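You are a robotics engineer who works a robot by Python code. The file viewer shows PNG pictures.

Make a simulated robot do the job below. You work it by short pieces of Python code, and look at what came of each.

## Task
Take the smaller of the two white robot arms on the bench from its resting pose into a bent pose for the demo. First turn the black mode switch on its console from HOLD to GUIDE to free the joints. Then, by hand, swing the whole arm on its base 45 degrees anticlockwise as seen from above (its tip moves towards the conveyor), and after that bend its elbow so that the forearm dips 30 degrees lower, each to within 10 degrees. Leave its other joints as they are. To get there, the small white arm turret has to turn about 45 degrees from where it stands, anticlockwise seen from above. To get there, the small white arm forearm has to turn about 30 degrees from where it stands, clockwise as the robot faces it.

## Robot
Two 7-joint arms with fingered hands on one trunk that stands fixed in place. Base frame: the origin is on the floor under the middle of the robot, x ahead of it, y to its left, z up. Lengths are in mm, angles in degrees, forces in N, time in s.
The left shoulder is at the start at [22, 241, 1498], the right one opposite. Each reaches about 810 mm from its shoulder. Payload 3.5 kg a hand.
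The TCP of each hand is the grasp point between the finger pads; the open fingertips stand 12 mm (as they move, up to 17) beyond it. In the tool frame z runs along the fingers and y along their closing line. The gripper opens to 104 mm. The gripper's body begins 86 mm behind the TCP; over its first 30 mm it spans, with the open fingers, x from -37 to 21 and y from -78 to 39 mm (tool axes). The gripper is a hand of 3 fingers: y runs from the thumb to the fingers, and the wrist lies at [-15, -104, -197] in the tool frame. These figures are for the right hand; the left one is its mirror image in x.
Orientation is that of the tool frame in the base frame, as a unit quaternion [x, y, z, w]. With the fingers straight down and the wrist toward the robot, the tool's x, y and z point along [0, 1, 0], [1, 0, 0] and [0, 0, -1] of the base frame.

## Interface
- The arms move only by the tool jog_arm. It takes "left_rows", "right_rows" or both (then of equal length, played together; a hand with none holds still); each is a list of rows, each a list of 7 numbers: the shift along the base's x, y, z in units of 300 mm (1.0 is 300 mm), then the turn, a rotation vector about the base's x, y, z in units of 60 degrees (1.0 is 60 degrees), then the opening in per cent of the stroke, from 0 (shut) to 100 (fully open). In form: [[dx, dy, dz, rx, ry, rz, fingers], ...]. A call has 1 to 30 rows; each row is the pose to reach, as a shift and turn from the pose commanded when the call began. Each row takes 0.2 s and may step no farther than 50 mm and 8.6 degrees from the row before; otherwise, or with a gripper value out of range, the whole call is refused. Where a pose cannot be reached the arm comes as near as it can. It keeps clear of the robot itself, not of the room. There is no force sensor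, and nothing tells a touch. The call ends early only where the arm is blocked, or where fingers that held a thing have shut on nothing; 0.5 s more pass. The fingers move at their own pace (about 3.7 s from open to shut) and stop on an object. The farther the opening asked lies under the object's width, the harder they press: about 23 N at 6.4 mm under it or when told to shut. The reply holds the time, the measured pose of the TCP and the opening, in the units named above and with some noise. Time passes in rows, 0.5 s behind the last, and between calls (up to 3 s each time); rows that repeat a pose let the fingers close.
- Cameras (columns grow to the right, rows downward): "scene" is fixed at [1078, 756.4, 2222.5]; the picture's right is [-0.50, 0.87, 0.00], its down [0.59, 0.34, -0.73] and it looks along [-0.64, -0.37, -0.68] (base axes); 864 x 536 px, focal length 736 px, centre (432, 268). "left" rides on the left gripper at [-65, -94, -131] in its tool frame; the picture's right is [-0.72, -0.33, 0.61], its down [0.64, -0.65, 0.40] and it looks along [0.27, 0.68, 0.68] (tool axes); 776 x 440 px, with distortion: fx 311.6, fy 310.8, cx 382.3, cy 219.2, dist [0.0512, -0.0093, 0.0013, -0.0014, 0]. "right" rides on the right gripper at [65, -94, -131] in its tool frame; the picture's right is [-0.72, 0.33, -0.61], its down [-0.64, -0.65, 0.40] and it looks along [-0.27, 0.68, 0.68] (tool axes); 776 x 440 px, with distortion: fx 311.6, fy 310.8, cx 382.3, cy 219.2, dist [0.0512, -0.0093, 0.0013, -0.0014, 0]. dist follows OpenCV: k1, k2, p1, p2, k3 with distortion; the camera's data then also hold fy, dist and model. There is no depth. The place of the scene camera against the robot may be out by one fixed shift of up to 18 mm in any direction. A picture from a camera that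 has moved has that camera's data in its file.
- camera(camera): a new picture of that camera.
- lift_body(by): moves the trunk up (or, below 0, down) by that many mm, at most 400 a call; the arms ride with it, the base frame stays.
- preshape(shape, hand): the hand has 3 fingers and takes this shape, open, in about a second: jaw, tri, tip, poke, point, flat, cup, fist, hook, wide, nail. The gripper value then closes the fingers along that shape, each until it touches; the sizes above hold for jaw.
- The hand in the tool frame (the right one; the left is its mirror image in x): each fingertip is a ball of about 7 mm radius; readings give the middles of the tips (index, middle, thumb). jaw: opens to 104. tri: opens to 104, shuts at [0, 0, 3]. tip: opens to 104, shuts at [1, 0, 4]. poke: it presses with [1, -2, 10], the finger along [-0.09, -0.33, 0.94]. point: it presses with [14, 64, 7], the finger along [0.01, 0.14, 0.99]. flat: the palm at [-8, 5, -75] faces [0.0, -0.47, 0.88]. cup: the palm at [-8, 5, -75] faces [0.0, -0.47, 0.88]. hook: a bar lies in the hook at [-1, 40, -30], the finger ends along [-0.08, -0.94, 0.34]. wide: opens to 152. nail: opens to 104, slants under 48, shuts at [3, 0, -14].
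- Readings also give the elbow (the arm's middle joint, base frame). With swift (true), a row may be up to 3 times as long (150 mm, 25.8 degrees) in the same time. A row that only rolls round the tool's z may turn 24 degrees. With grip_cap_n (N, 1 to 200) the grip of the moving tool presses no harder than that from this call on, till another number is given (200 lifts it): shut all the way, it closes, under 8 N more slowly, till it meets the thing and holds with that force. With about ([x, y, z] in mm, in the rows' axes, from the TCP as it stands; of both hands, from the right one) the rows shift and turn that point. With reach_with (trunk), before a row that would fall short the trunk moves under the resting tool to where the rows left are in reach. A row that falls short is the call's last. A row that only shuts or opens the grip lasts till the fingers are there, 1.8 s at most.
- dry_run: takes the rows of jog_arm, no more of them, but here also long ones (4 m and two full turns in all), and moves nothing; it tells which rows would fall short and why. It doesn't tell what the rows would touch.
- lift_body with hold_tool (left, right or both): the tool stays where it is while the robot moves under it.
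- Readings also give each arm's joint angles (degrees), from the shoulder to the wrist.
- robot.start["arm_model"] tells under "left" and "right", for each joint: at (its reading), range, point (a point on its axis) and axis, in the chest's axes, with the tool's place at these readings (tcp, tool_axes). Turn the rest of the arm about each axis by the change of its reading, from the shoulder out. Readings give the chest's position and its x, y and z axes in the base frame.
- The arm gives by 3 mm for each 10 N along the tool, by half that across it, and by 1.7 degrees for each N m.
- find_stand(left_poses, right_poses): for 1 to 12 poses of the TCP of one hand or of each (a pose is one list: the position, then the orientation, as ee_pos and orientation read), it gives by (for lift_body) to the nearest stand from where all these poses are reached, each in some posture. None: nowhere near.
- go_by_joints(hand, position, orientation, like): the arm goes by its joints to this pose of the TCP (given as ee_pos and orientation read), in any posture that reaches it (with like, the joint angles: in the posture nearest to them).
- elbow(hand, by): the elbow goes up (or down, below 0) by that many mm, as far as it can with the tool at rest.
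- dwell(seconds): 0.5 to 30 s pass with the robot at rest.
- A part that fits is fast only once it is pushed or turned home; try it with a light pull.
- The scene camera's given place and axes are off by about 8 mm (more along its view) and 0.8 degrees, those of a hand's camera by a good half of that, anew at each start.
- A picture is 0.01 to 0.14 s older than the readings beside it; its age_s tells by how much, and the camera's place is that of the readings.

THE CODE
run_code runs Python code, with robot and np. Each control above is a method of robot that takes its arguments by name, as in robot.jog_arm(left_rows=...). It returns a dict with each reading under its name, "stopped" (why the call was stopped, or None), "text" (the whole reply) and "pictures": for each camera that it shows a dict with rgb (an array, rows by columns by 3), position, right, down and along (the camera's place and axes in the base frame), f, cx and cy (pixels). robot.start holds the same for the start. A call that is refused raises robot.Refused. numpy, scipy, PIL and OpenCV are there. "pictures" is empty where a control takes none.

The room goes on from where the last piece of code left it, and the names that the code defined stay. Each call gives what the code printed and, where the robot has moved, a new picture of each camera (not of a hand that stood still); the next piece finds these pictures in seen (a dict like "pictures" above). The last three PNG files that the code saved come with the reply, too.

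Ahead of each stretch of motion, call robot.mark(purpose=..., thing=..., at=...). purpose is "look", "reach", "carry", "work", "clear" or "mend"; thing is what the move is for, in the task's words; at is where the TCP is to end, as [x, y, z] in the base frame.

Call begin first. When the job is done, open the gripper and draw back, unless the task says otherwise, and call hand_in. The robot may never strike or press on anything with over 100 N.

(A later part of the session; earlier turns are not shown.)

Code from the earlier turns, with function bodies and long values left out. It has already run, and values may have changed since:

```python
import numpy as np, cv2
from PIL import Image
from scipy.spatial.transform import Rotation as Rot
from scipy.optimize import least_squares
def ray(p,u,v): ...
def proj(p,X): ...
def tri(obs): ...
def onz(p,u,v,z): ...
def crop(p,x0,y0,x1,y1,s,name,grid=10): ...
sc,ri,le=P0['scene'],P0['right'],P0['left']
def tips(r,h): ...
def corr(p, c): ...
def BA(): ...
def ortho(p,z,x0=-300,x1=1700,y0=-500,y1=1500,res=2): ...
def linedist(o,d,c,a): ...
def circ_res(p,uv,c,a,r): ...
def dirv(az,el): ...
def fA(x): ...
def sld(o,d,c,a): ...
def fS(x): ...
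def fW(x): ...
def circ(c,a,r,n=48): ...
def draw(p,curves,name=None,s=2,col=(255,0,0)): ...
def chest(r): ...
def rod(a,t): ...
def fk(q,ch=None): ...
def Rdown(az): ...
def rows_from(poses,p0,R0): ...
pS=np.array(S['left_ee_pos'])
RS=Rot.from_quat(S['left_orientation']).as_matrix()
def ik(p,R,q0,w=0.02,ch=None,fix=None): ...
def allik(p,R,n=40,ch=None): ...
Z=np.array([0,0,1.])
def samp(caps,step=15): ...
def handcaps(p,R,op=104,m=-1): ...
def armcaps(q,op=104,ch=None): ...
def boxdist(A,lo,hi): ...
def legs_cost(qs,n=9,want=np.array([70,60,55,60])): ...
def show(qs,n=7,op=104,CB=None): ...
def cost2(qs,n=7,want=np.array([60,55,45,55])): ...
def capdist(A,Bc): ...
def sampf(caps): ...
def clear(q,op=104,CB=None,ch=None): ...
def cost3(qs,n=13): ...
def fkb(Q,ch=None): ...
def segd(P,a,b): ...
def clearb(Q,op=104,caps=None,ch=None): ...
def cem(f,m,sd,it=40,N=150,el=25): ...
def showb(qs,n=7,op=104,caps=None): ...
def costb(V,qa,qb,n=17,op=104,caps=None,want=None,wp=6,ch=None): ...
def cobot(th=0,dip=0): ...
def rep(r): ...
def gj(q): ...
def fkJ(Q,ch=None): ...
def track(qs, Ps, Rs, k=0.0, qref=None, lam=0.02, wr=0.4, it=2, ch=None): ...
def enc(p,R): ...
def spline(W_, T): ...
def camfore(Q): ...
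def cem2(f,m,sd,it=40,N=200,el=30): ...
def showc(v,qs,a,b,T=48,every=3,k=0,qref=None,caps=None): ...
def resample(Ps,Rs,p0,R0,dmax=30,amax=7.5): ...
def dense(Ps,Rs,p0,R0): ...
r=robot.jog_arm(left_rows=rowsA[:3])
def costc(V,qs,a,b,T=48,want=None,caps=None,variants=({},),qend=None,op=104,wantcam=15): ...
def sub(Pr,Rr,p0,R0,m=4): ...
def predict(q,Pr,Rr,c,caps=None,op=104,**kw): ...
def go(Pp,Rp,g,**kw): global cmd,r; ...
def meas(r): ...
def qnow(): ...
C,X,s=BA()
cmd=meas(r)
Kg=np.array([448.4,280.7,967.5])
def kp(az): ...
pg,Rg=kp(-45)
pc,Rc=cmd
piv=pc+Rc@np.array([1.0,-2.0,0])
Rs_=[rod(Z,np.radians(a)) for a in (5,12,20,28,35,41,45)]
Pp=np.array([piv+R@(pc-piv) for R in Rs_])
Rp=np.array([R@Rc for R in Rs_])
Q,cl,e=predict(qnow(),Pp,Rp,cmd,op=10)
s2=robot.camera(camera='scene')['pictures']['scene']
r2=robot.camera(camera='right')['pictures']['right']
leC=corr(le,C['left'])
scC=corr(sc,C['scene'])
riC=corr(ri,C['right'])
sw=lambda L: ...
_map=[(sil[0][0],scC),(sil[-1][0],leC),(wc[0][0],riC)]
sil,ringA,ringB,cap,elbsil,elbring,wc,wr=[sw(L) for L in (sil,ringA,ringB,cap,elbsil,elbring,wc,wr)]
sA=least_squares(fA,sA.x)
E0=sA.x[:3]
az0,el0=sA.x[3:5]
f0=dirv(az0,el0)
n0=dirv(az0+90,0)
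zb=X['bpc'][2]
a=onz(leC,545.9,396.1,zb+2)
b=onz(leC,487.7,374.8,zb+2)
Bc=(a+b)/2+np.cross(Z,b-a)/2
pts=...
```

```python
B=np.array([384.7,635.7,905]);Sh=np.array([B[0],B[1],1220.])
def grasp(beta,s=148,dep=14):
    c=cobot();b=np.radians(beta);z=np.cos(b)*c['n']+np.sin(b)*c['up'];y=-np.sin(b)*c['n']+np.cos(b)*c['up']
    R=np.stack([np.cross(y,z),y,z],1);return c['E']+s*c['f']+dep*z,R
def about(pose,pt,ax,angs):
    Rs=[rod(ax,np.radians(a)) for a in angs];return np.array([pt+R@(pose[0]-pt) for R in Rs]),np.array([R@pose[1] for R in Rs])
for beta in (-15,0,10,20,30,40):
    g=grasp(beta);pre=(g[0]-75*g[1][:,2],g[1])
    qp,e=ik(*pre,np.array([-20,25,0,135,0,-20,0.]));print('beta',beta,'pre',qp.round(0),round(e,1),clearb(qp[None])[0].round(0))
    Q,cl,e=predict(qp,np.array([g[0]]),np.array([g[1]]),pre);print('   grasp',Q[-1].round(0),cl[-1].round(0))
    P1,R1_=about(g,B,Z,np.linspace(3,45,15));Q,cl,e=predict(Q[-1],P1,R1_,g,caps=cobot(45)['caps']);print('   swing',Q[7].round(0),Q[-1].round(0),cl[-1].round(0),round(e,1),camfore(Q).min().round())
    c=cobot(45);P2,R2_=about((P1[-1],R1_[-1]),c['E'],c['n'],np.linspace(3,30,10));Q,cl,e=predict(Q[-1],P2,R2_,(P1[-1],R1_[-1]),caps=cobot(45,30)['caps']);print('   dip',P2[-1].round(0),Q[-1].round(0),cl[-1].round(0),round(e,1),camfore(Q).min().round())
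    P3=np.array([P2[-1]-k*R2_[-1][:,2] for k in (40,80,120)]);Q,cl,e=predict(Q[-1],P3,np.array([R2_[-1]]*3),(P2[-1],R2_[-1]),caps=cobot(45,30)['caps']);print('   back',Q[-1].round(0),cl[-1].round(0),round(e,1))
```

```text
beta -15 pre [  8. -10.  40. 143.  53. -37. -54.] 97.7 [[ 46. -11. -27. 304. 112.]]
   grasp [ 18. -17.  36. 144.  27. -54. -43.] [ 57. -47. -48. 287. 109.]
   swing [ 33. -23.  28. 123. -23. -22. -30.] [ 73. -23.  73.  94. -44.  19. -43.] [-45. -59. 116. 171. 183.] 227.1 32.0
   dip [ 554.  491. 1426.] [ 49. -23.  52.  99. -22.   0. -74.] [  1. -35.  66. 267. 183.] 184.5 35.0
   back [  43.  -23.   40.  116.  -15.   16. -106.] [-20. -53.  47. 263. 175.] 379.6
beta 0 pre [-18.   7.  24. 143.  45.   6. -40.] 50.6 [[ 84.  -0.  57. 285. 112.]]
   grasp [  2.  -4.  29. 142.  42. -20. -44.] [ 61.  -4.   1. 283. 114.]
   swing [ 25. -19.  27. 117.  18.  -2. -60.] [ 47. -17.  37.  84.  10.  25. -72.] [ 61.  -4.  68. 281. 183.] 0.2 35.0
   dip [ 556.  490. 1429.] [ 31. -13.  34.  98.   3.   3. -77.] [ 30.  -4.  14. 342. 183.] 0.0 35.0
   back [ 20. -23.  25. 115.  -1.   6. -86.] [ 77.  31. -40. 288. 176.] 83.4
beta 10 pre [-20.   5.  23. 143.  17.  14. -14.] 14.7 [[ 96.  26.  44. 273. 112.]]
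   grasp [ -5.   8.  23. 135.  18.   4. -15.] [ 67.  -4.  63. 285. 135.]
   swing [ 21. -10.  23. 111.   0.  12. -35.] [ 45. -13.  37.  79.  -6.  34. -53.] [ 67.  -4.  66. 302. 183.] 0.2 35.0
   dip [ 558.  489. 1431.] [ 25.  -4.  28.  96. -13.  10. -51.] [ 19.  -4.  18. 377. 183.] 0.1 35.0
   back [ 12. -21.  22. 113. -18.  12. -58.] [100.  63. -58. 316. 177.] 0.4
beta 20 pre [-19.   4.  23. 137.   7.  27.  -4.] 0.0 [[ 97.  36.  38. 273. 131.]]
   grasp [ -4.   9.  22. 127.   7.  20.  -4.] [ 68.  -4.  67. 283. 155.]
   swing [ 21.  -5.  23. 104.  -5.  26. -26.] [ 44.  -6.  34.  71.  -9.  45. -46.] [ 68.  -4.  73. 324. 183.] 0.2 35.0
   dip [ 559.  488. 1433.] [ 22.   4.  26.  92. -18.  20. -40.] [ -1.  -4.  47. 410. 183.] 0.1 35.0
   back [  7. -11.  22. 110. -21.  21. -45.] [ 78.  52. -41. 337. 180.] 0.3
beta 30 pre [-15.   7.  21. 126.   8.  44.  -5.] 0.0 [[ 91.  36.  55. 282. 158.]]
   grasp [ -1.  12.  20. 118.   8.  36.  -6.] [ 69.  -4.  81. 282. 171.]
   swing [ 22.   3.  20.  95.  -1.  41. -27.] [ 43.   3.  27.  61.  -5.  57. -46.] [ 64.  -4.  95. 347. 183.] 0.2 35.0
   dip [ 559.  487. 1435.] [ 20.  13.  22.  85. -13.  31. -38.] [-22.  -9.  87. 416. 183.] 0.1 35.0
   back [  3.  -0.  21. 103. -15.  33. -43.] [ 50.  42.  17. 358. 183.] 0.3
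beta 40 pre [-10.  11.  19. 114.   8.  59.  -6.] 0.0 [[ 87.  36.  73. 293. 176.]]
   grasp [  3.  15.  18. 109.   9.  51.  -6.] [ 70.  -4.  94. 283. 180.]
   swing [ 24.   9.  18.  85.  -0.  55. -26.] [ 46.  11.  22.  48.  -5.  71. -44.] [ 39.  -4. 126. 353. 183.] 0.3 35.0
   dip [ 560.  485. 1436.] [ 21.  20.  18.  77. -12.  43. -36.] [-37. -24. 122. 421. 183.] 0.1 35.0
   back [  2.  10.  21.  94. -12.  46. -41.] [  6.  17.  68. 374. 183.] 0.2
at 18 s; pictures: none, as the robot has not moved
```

```python
SG=160;BETA=12
pc,Rc=cmd
liftP=np.array([pc+[0,0,18],pc+[-3,0,48]]);liftR=np.array([Rc,Rc])
Ql,_,_=predict(qnow(),liftP,liftR,cmd)
def appr(u):  # u 0: before the forearm, 1: around it
    return grasp(22+(BETA-22)*u,SG,14-80*(1-u))
a_=enc(liftP[-1],Rc);b_=enc(*appr(0))
m=np.concatenate([a_+(b_-a_)*t+np.r_[dx,0,0,0,0,0] for t,dx in((.33,0),(.66,-15))])
bb=cem2(lambda V:costc(V,Ql[-1],a_,b_,T=36,want=np.array([50,35,60,70,50]),wantcam=10),m,15,it=40,N=150,el=25);print(bb[0])
Pu,Ru,Qu=showc(bb[1],Ql[-1],a_,b_,T=36,every=3)
g=appr(1);P1,R1_=about(g,B,Z,np.linspace(7.5,45,6));c=cobot(45);P2,R2_=about((P1[-1],R1_[-1]),c['E'],c['n'],np.linspace(7.5,30,4))
P3=np.array([P2[-1]-k*R2_[-1][:,2] for k in (40,80,120)])
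PP=np.vstack([liftP,Pu[3::4],[appr(.5)[0],g[0]],P1,P2,P3]);RRr=np.concatenate([liftR,Ru[3::4],[appr(.5)[1],g[1]],R1_,R2_,[R2_[-1]]*3])
print(len(PP));print(robot.dry_run(left_rows=rows_from([(p,R,0) for p,R in zip(PP,RRr)],*cmd))['text'])
Q,cl,e=predict(qnow(),PP,RRr,cmd,caps=cobot(45,30)['caps']);print(np.c_[Q,cl[3::4]][10:].round(0))
```

```text
912.3518687507448
3 [ 437.  290. 1067.] z [ 0.3 -0.  -1. ] q [ -8.  14.   3. 110.  15. -49.  -1.] el [   7.  314. 1204.] [161. 174.  81. 419. 181.] 1.4
6 [ 427.  298. 1117.] z [ 0.5 -0.  -0.9] q [-18.  17.   6. 118.  19. -33.  -4.] el [ -39.  330. 1214.] [146. 159.  97. 428. 172.] 1.1
9 [ 416.  306. 1166.] z [ 0.7 -0.  -0.7] q [-25.  19.   8. 122.  22. -16.  -6.] el [ -74.  343. 1229.] [141. 154. 110. 437. 165.] 0.8
12 [ 403.  311. 1213.] z [ 0.8  0.  -0.6] q [-30.  20.   9. 125.  23.  -1.  -7.] el [ -97.  349. 1241.] [144. 150. 107. 408. 161.] 0.5
15 [ 388.  315. 1257.] z [ 0.9  0.  -0.4] q [-34.  19.  10. 127.  21.  10.  -9.] el [-113.  343. 1246.] [146. 116. 102. 375. 156.] 0.4
18 [ 373.  318. 1298.] z [ 1.   0.1 -0.2] q [-35.  16.  12. 129.  19.  19. -10.] el [-124.  331. 1247.] [148.  87.  98. 344. 151.] 0.3
21 [ 359.  320. 1335.] z [ 1.   0.1 -0.1] q [-36.  14.  13. 132.  18.  25. -12.] el [-128.  317. 1245.] [148.  65.  85. 318. 145.] 0.3
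24 [ 349.  324. 1369.] z [1.  0.2 0. ] q [-35.  11.  14. 133.  17.  29. -14.] el [-126.  306. 1241.] [146.  48.  73. 299. 140.] 0.2
27 [ 343.  329. 1398.] z [1.  0.2 0.1] q [-33.  10.  15. 135.  17.  31. -15.] el [-117.  299. 1234.] [140.  39.  66. 285. 137.] 0.2
30 [ 342.  335. 1425.] z [0.9 0.2 0.2] q [-30.   9.  16. 135.  17.  32. -16.] el [-102.  295. 1226.] [131.  35.  62. 275. 135.] 0.2
33 [ 344.  342. 1450.] z [0.9 0.3 0.3] q [-26.   9.  17. 135.  17.  33. -17.] el [ -83.  293. 1218.] [120.  35.  60. 269. 135.] 0.2
36 [ 346.  350. 1474.] z [0.9 0.3 0.4] q [-21.   8.  18. 135.  18.  33. -17.] el [ -61.  293. 1211.] [108.  39.  60. 265. 136.] 0.2
min [108.38  34.89  60.04 265.12 134.89]
26
every row is in reach
left fingertips at the last pose, as now bent (base frame): [[517.0, 383.0, 1402.0], [503.0, 389.0, 1417.0], [502.0, 394.0, 1396.0]]
[[-21.   8.  18. 135.  17.  33. -17. 111.  43.  59. 265. 136.]
 [-13.   8.  19. 136.  19.  19. -18.  88.  26.  60. 265. 134.]
 [ -5.   8.  20. 134.  20.   7. -19.  62.  12.  59. 275. 139.]
 [  4.   2.  18. 127.  14.   7. -26.  51.   7.  25. 279. 155.]
 [ 12.  -4.  18. 120.   9.  10. -32.  44.   5.  -3. 286. 169.]
 [ 20.  -8.  20. 110.   5.  15. -38.  44.  13. -17. 301. 180.]
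 [ 28. -10.  24. 100.   2.  21. -44.  50.  -6.   5. 318. 183.]
 [ 36. -11.  29.  88.   0.  29. -50.  62. -19.  37. 328. 183.]
 [ 45.  -9.  34.  74.  -1.  38. -56.  42. -26.  71. 309. 183.]
 [ 40.  -8.  32.  78.  -3.  32. -56.  47. -45.  56. 331. 183.]
 [ 35.  -7.  31.  83.  -5.  26. -56.  54. -34.  42. 354. 183.]
 [ 30.  -5.  29.  88.  -7.  20. -56.  41. -13.  30. 376. 183.]
 [ 25.  -2.  27.  92.  -8.  14. -55.  25.  -4.  25. 387. 183.]
 [ 21.  -7.  26.  99.  -9.  13. -57.  45.  16. -12. 367. 183.]
 [ 16. -13.  24. 105. -11.  13. -59.  71.  39. -49. 349. 183.]
 [ 11. -19.  21. 110. -13.  15. -61. 102.  71. -58. 324. 180.]]
at 18 s; pictures: scene
```

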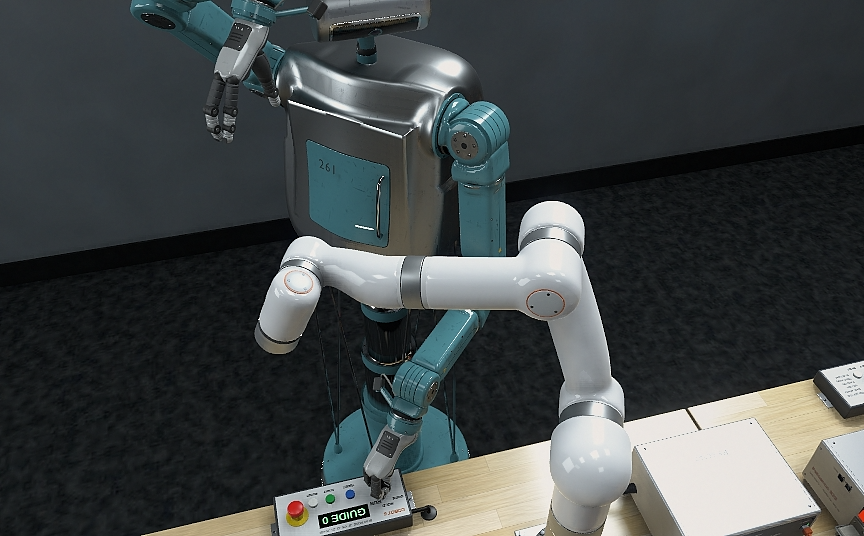

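```python
def ikq2(p,R,q2,qi):
    def f(q):
        pp,RR,_=fk(q);return np.r_[pp-p,np.degrees(Rot.from_matrix(RR@R.T).as_rotvec())*5,q[1]-q2,0.001*(q-qi)]
    s=least_squares(f,qi);return s.x
for th,dp in ((0,0),(15,0),(30,0),(45,0),(45,15),(45,30)):
    P_,R__=about(g,B,Z,[th]);c=cobot(th);P_,R__=about((P_[0],R__[0]),c['E'],c['n'],[dp])
    for q2_ in (0,12,25):
        q=ikq2(P_[0],R__[0],q2_,np.array([20,q2_,15,100,-40,25,0.]));print(th,dp,q.round(0),clearb(q[None],80,cobot(th,dp)['caps'])[0].round(0))
```

```text
0 0 [ -1.   0.  24. 134. -47.  10.  44.] [[ 77.  -4.  19. 280. 139.]]
0 0 [ -6.  12.  18. 134.  46.  10. -44.] [[ 77.  -4.  79. 280. 139.]]
0 0 [-10.  25.  12. 134.  75.  23. -70.] [[ 77.  -4. 140. 280. 139.]]
15 0 [ 11.  -0.  16. 120.  32.  11. -53.] [[ 77.  -4.  15. 286. 169.]]
15 0 [  8.  12.   8. 120.  68.  22. -83.] [[ 77.  -4.  74. 286. 169.]]
15 0 [  8.  25.  -1. 120.  82.  35. -91.] [[ 77.  -4. 133. 286. 169.]]
30 0 [ 24.  -0.  14. 100.  38.  25. -73.] [[ 77.  -4.  27. 318. 183.]]
30 0 [ 23.  12.   3. 100.  62.  35. -89.] [[ 77.  -4.  76. 318. 183.]]
30 0 [ 24.  25. -10. 100.  78.  48. -96.] [[ 68.  -4. 133. 318. 183.]]
45 0 [ 40.  -0.  18.  74.  27.  41. -74.] [[ 77.  -4.  76. 344. 183.]]
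45 0 [ 38.  12.   1.  74.  54.  49. -88.] [[ 72.  -4. 106. 349. 183.]]
45 0 [ 40.  25. -18.  74.  76.  62. -95.] [[ 38.  -4. 150. 349. 183.]]
45 15 [ 32.  -0.  21.  83.  20.  27. -74.] [[ 57.  -4.  51. 370. 183.]]
45 15 [ 29.  12.   6.  83.  52.  35. -95.] [[ 57.  -4.  88. 370. 183.]]
45 15 [  29.   25.  -10.   83.   74.   48. -105.] [[ 39.  -4. 138. 370. 183.]]
45 30 [ 24.  -0.  25.  92.   2.  13. -64.] [[ 25.  -4.  30. 387. 183.]]
45 30 [  20.   12.   12.   92.   55.   20. -106.] [[ 25.  -4.  78. 387. 183.]]
45 30 [  19.   25.   -1.   92.   78.   33. -118.] [[ 25.  -4. 135. 387. 183.]]
at 18 s; pictures: none, as the robot has not moved
```

```python
robot.mark(purpose='clear',thing='black mode switch',at=liftP[-1].round().tolist())
go(np.vstack([pc,liftP]),[Rc]*3,[25,30,36]);rep(r)
l3=robot.camera(camera='left')['pictures']['left']
crop(l3,340,200,540,400,5,'a.png')
```

```text
stopped None
time 20.1
left_ee_pos [449.5, 282.8, 1014.9]
left_orientation [0.706, 0.708, -0.002, 0.002]
left_opening 35.8
left_fingertips [[-6.4, 24.0, 4.0], [11.5, 24.9, 3.3], [0.8, -26.0, 3.0]]
left_joint angles [2.8, 14.2, -3.2, 95.4, 11.4, -60.0, 5.2]
left_elbow [61.5, 312.8, 1205.0]
chest position [1.0, -0.9, 1498.6]
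at 20 s; pictures: scene, left, a.png
```

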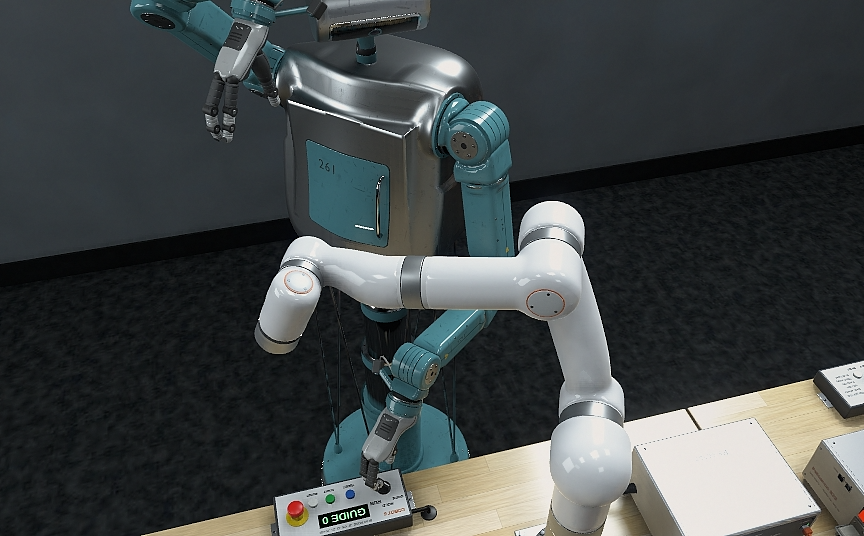

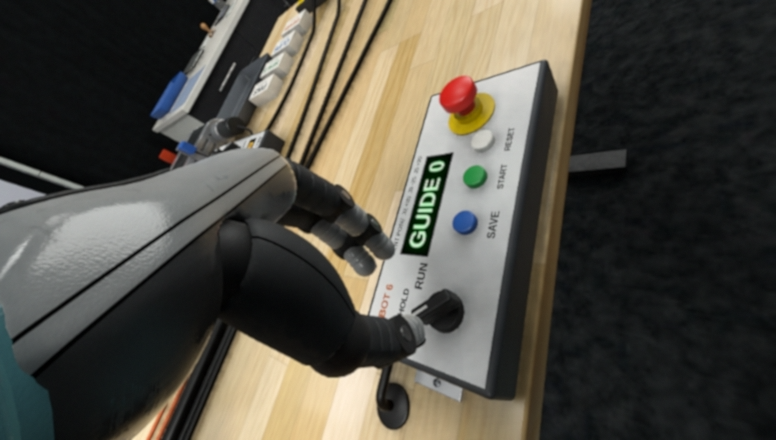

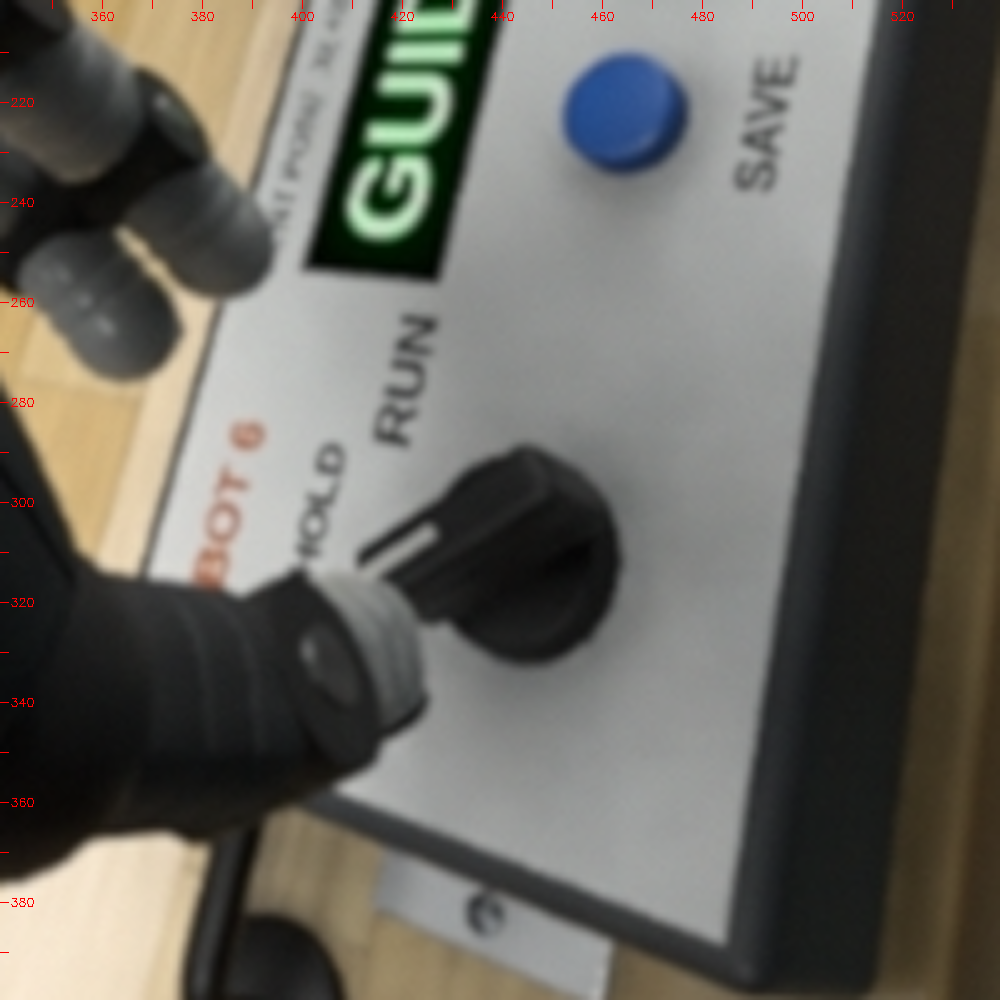

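```python
l3C=corr(l3,C['left']);a=onz(l3C,426.5,305,970.2);b=onz(l3C,412,314.5,970.2);print('switch points at',np.degrees(np.arctan2(*(b-a)[1::-1])),cmd[0])
cmd=((meas(r)[0]+cmd[0])/2,cmd[1])
Pr,Rr=resample(Pu,Ru,*cmd,dmax=36,amax=7.5)
Q,cl,e=predict(qnow(),Pr,Rr,cmd);print(len(Pr),Q[-1],cl.min(0))
robot.mark(purpose='reach',thing='small white arm forearm',at=appr(1)[0].round().tolist())
go(Pr,Rr,100);rep(r);print(cmd[0])
```

```text
switch points at 86.15643612023612 [ 445.99  281.11 1015.5 ]
16 [-20.21   5.88  18.88 134.96  12.34  31.87 -12.17] [108.38  34.38  47.55 265.12 134.89]
stopped None
time 23.8
left_ee_pos [346.0, 351.2, 1473.4]
left_orientation [0.362, 0.429, 0.699, 0.443]
left_opening 102.5
left_fingertips [[-6.4, 59.3, 3.0], [10.7, 59.3, 4.4], [0.3, -60.0, 1.7]]
left_joint angles [-20.5, 6.2, 19.5, 134.9, 12.1, 32.0, -11.0]
left_elbow [-59.3, 282.0, 1210.9]
chest position [1.3, -0.4, 1498.6]
[ 346.3   349.56 1474.03]
at 24 s; pictures: scene, left
```

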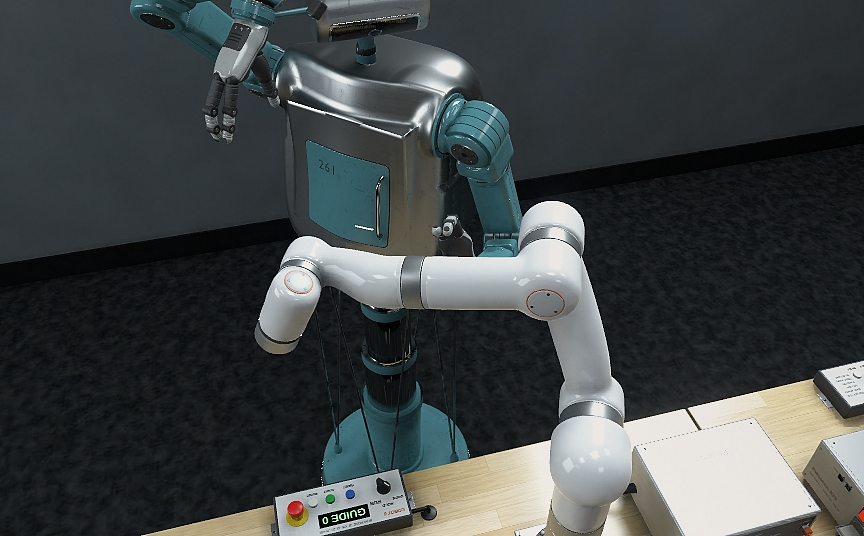

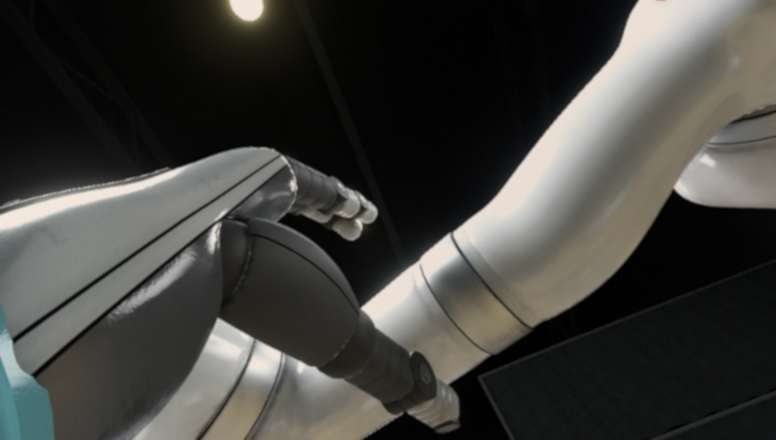

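```python
l4=seen['left'];l4C=corr(l4,C['left']);s4=seen['scene']
def curves(th=0,dp=0):
    c=cobot(th,dp);E,f,n=c['E'],c['f'],c['n']
    return [circ(E+s*f,f,rr) for s,rr in ((60,36.8),(120,36.8),(170.6,35.1),(198.8,35.1))]+[circ(E+37.3*n,n,24.8),circ(E-48.3*n,n,42.4),circ(E+359*f-70.4*n,n,21),circ(E+359*f-8.6*n,n,34.6),circ(E+338.8*f+43*n+38.5*c['up'],-0.507*f+0.862*c['up'],21)]
draw(l4C,curves(),'a.png');
print([round(sld(*ray(l4C,*uv),E0,f0),1) for uv in [(385,287),(410,267),(465,374),(385,424)]])
```

```text
[np.float64(-37.3), np.float64(-37.2), np.float64(38.1), np.float64(36.7)]
at 24 s; pictures: a.png
```

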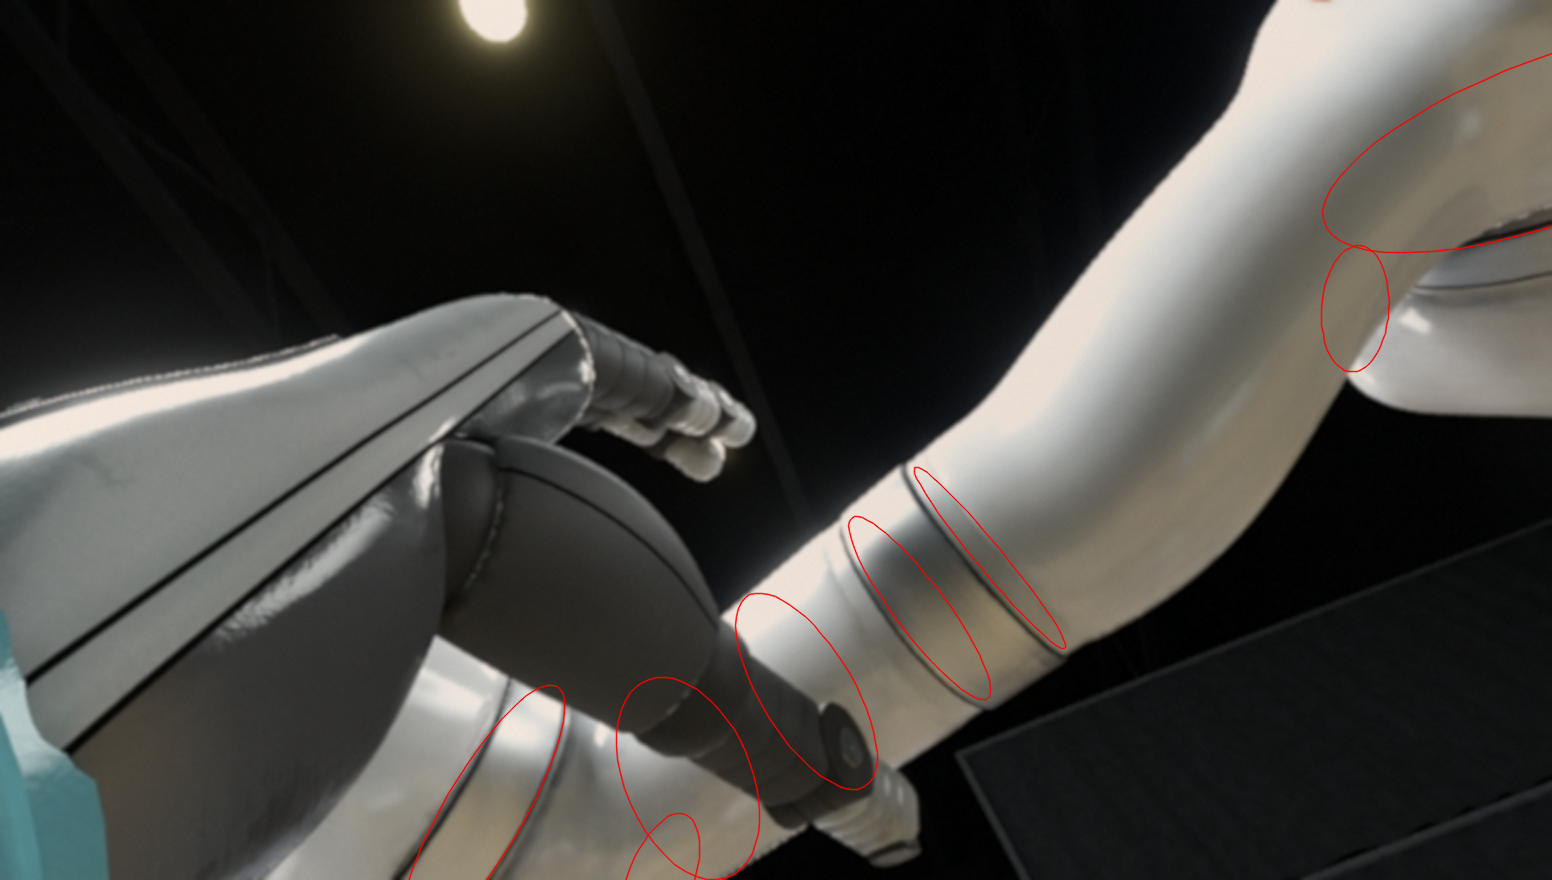

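```python
cmd=((meas(r)[0]+cmd[0])/2,cmd[1])
AP=[appr(u) for u in (0.25,0.55,0.8,0.95,1,1)]
go([a[0] for a in AP],[a[1] for a in AP],[100,100,100,100,100,0]);rep(r);print(cmd[0])
s5=robot.camera(camera='scene')['pictures']['scene'];l5=robot.camera(camera='left')['pictures']['left']
Image.fromarray(draw(corr(s5,C['scene']),curves(),s=4)[680:1520,920:2640]).save('a.png');draw(corr(l5,C['left']),curves(),'b.png');
```

```text
stopped None
time 27.5
left_ee_pos [418.7, 373.5, 1501.0]
left_orientation [0.399, 0.488, 0.659, 0.41]
left_opening 60.3
left_fingertips [[-6.2, 37.9, 3.8], [11.6, 38.7, 3.6], [-1.1, -38.2, 3.4]]
left_joint angles [-4.4, 8.0, 20.5, 133.7, 13.6, 7.1, -12.5]
left_elbow [23.2, 289.4, 1196.5]
chest position [3.4, 0.3, 1497.9]
[ 417.54  372.92 1501.45]
at 27 s; pictures: scene, left, a.png, b.png
```

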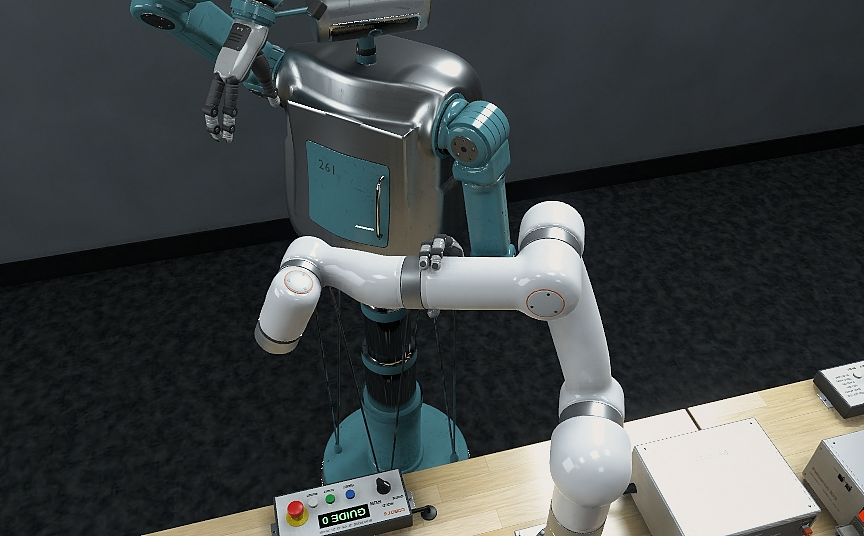

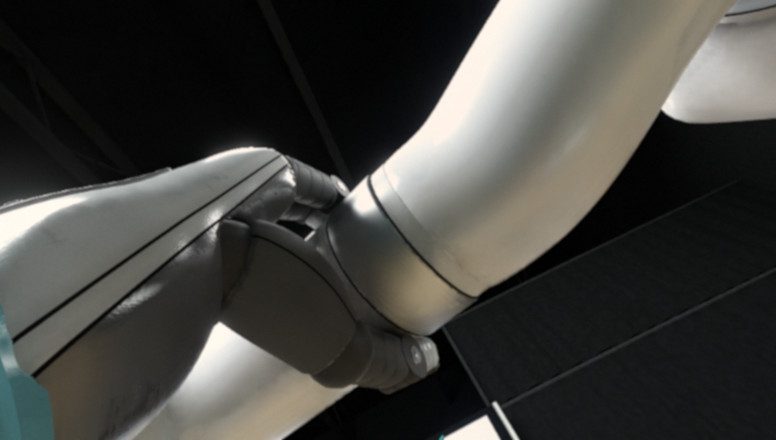

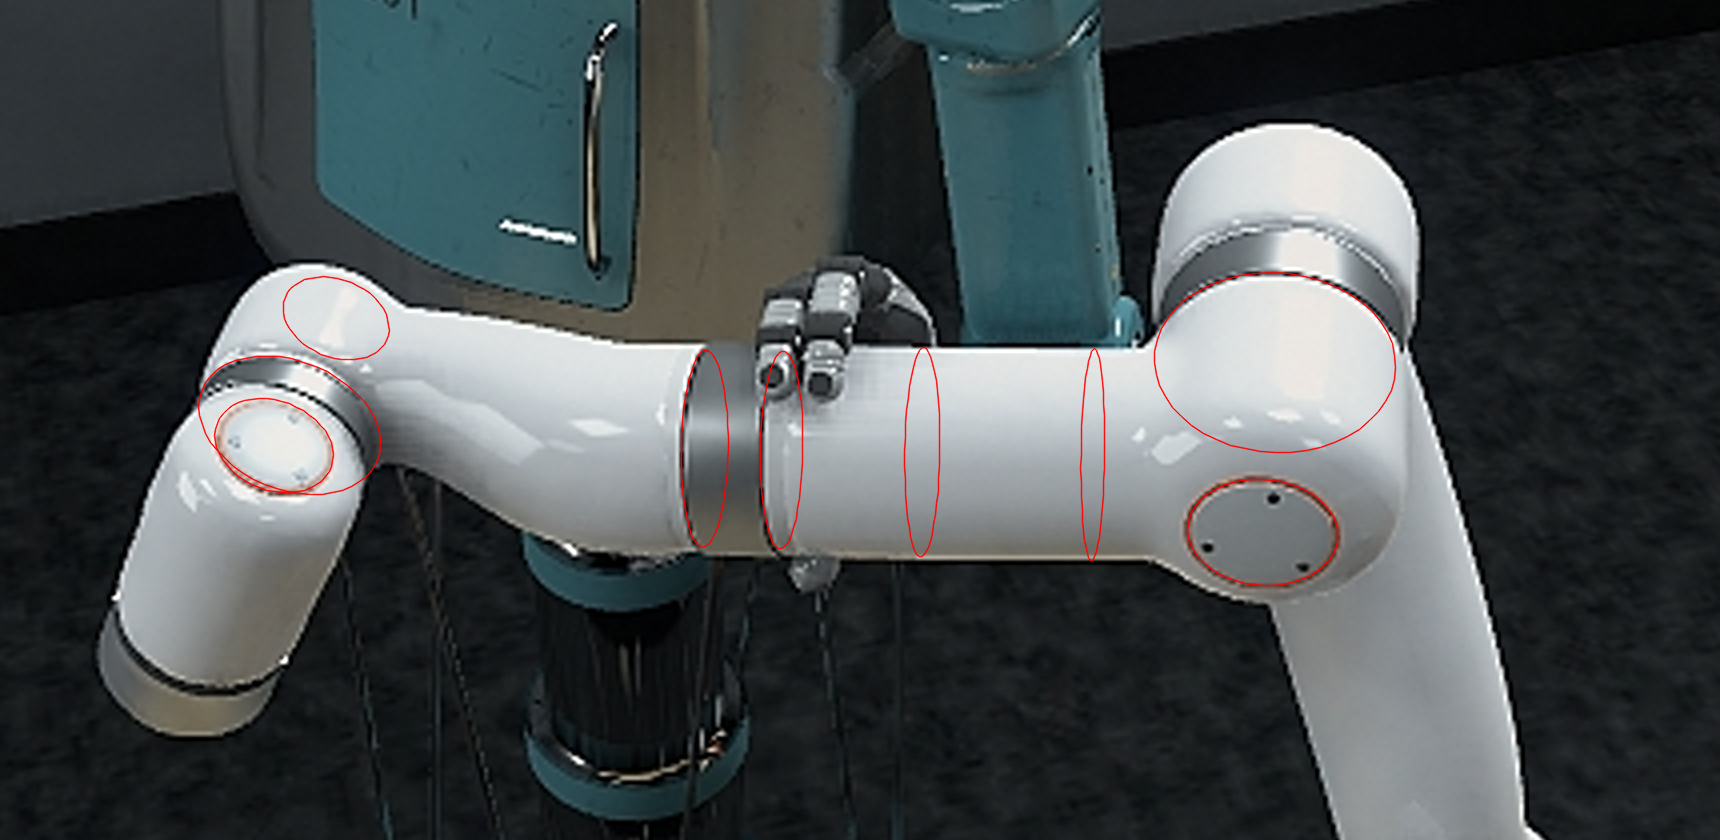

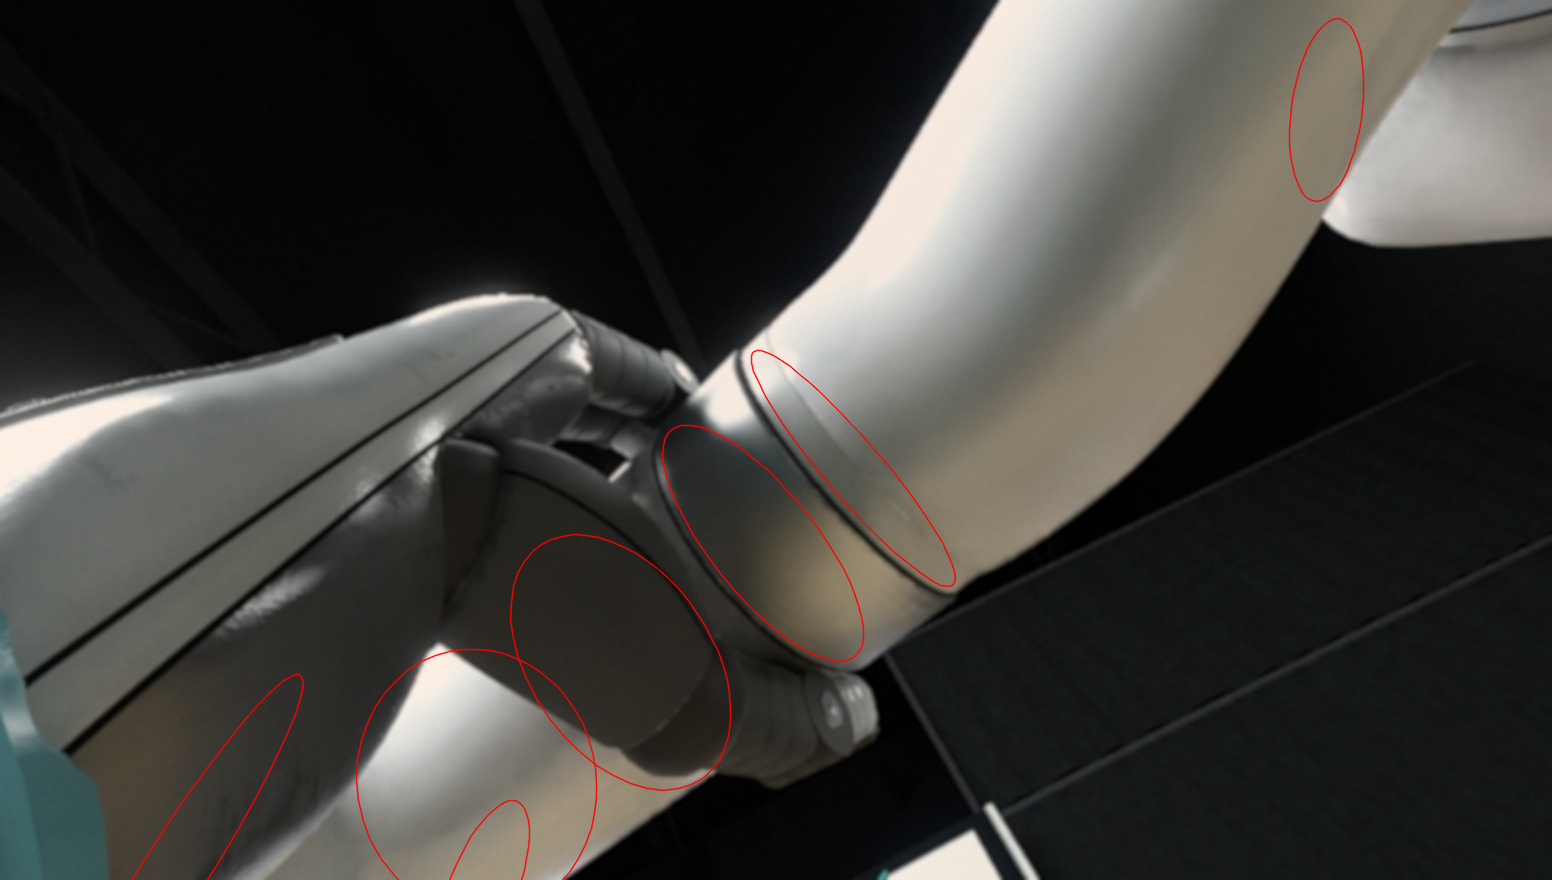

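```python
g0=(cmd[0].copy(),cmd[1].copy())
angs=[1,3,5.5,8,10.5,13,15]
P1,R1_=about(g0,B,Z,angs)
robot.mark(purpose='work',thing='small white arm turret',at=about(g0,B,Z,[45])[0][0].round().tolist())
go(P1,R1_,0);rep(r);print(cmd[0],np.degrees(Rot.from_matrix(meas(r)[1]@cmd[1].T).as_rotvec()))
s6=robot.camera(camera='scene')['pictures']['scene']
Image.fromarray(draw(corr(s6,C['scene']),curves(15),s=3)[510:1608,600:2000]).save('a.png')
```

```text
stopped None
time 29.5
left_ee_pos [481.9, 391.1, 1503.0]
left_orientation [0.329, 0.538, 0.706, 0.321]
left_opening 55.6
left_fingertips [[-6.0, 35.0, 3.3], [11.2, 33.8, 2.2], [1.3, -36.0, 2.3]]
left_joint angles [11.9, -4.5, 18.7, 120.2, 4.4, 9.4, -27.5]
left_elbow [108.6, 228.7, 1207.9]
chest position [0.7, 0.6, 1498.2]
[ 484.43  390.37 1501.45] [-0.3  -0.04 -0.21]
at 29 s; pictures: scene, left, a.png
```

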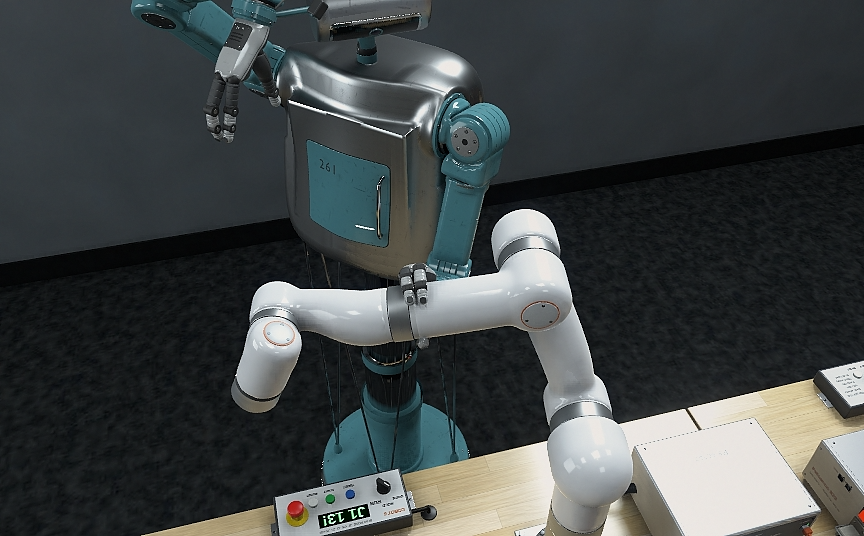

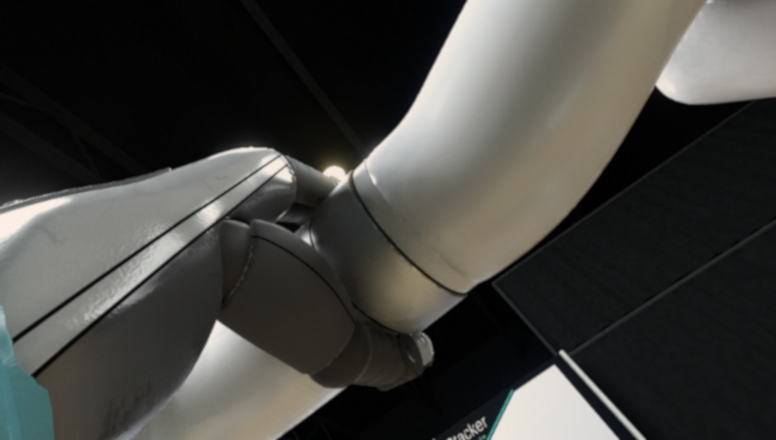

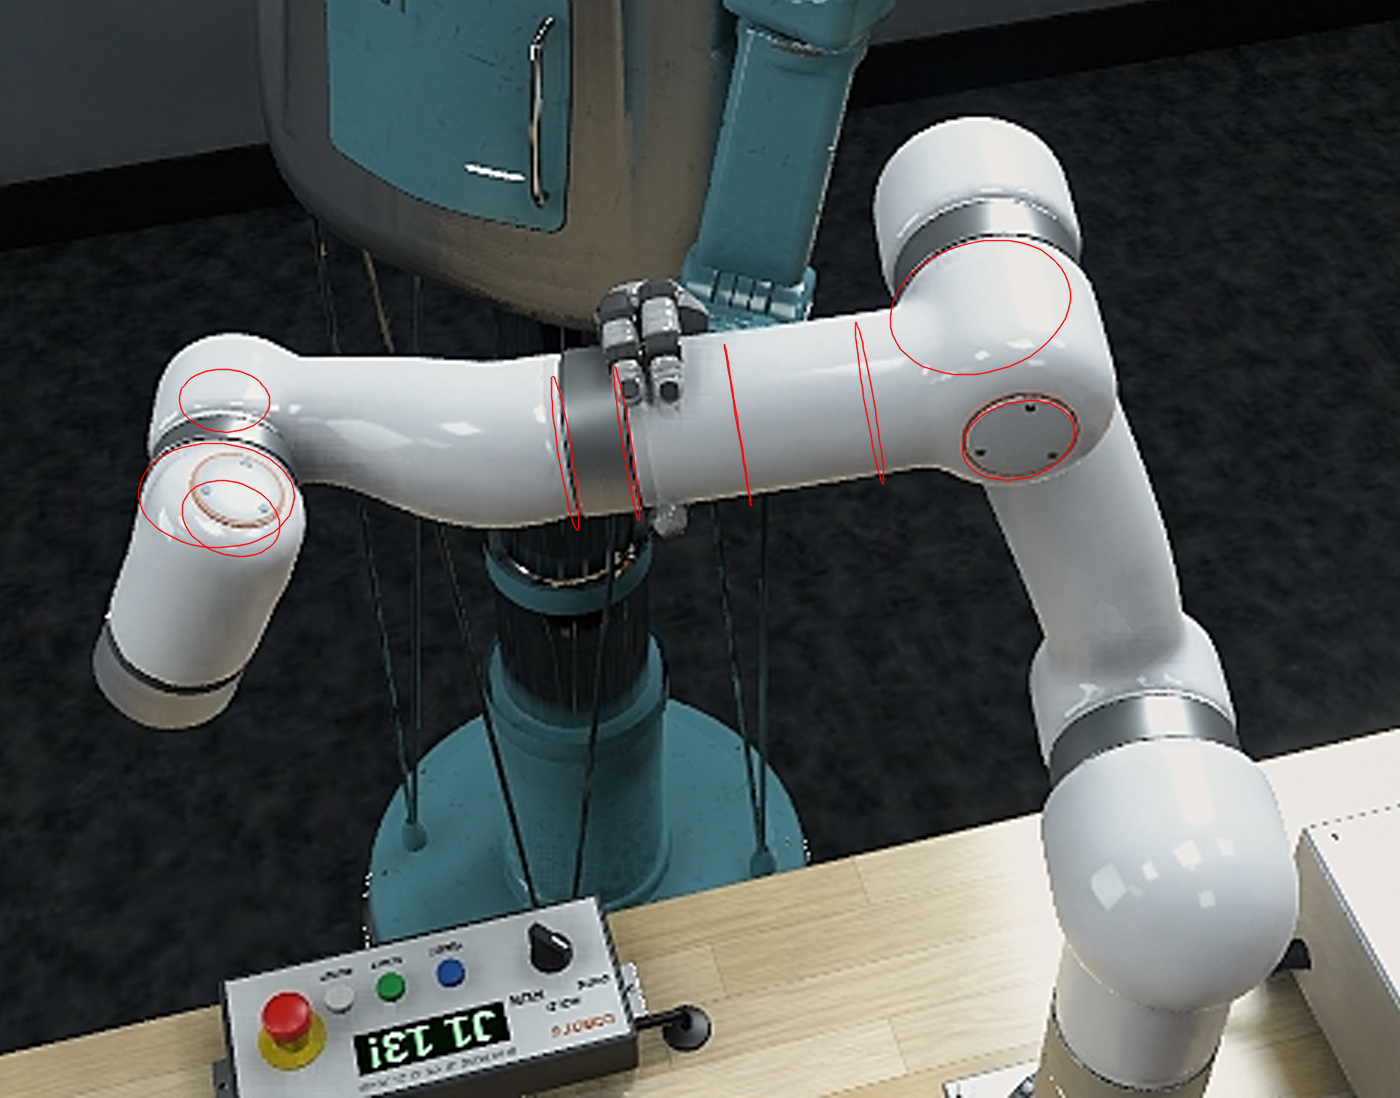

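```python
angs=[16.5,19,22,25,28,31,34,37,40,43,45.5,47]
P1,R1_=about(g0,B,Z,angs)
t=robot.dry_run(left_rows=rows_from([(p,R,0) for p,R in zip(P1,R1_)],*cmd))['text'];print(t)
if t.startswith('every row'):
    robot.mark(purpose='work',thing='small white arm turret',at=P1[-1].round().tolist())
    go(P1,R1_,0);rep(r);print(cmd[0],np.degrees(Rot.from_matrix(meas(r)[1]@cmd[1].T).as_rotvec()))
    s7=robot.camera(camera='scene')['pictures']['scene'];r7=robot.camera(camera='right')['pictures']['right']
    Image.fromarray(draw(corr(s7,C['scene']),curves(45),s=3)[510:1608,600:2000]).save('a.png');draw(corr(r7,C['right']),curves(45),'b.png')
```

```text
every row is in reach
left fingertips at the last pose, as now bent (base frame): [[607.0, 472.0, 1537.0], [591.0, 479.0, 1538.0], [597.0, 491.0, 1468.0]]
stopped None
time 32.2
left_ee_pos [593.7, 479.3, 1503.0]
left_orientation [0.166, 0.608, 0.768, 0.113]
left_opening 55.4
left_fingertips [[-6.0, 35.0, 3.3], [11.2, 33.8, 2.2], [0.2, -35.4, 2.3]]
left_joint angles [41.9, 1.2, 17.4, 70.5, 28.7, 43.6, -75.6]
left_elbow [244.4, 255.1, 1292.5]
chest position [1.4, -0.2, 1498.2]
[ 599.28  480.5  1501.45] [-0.19 -0.31  0.02]
at 32 s; pictures: scene, left, a.png, b.png
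```

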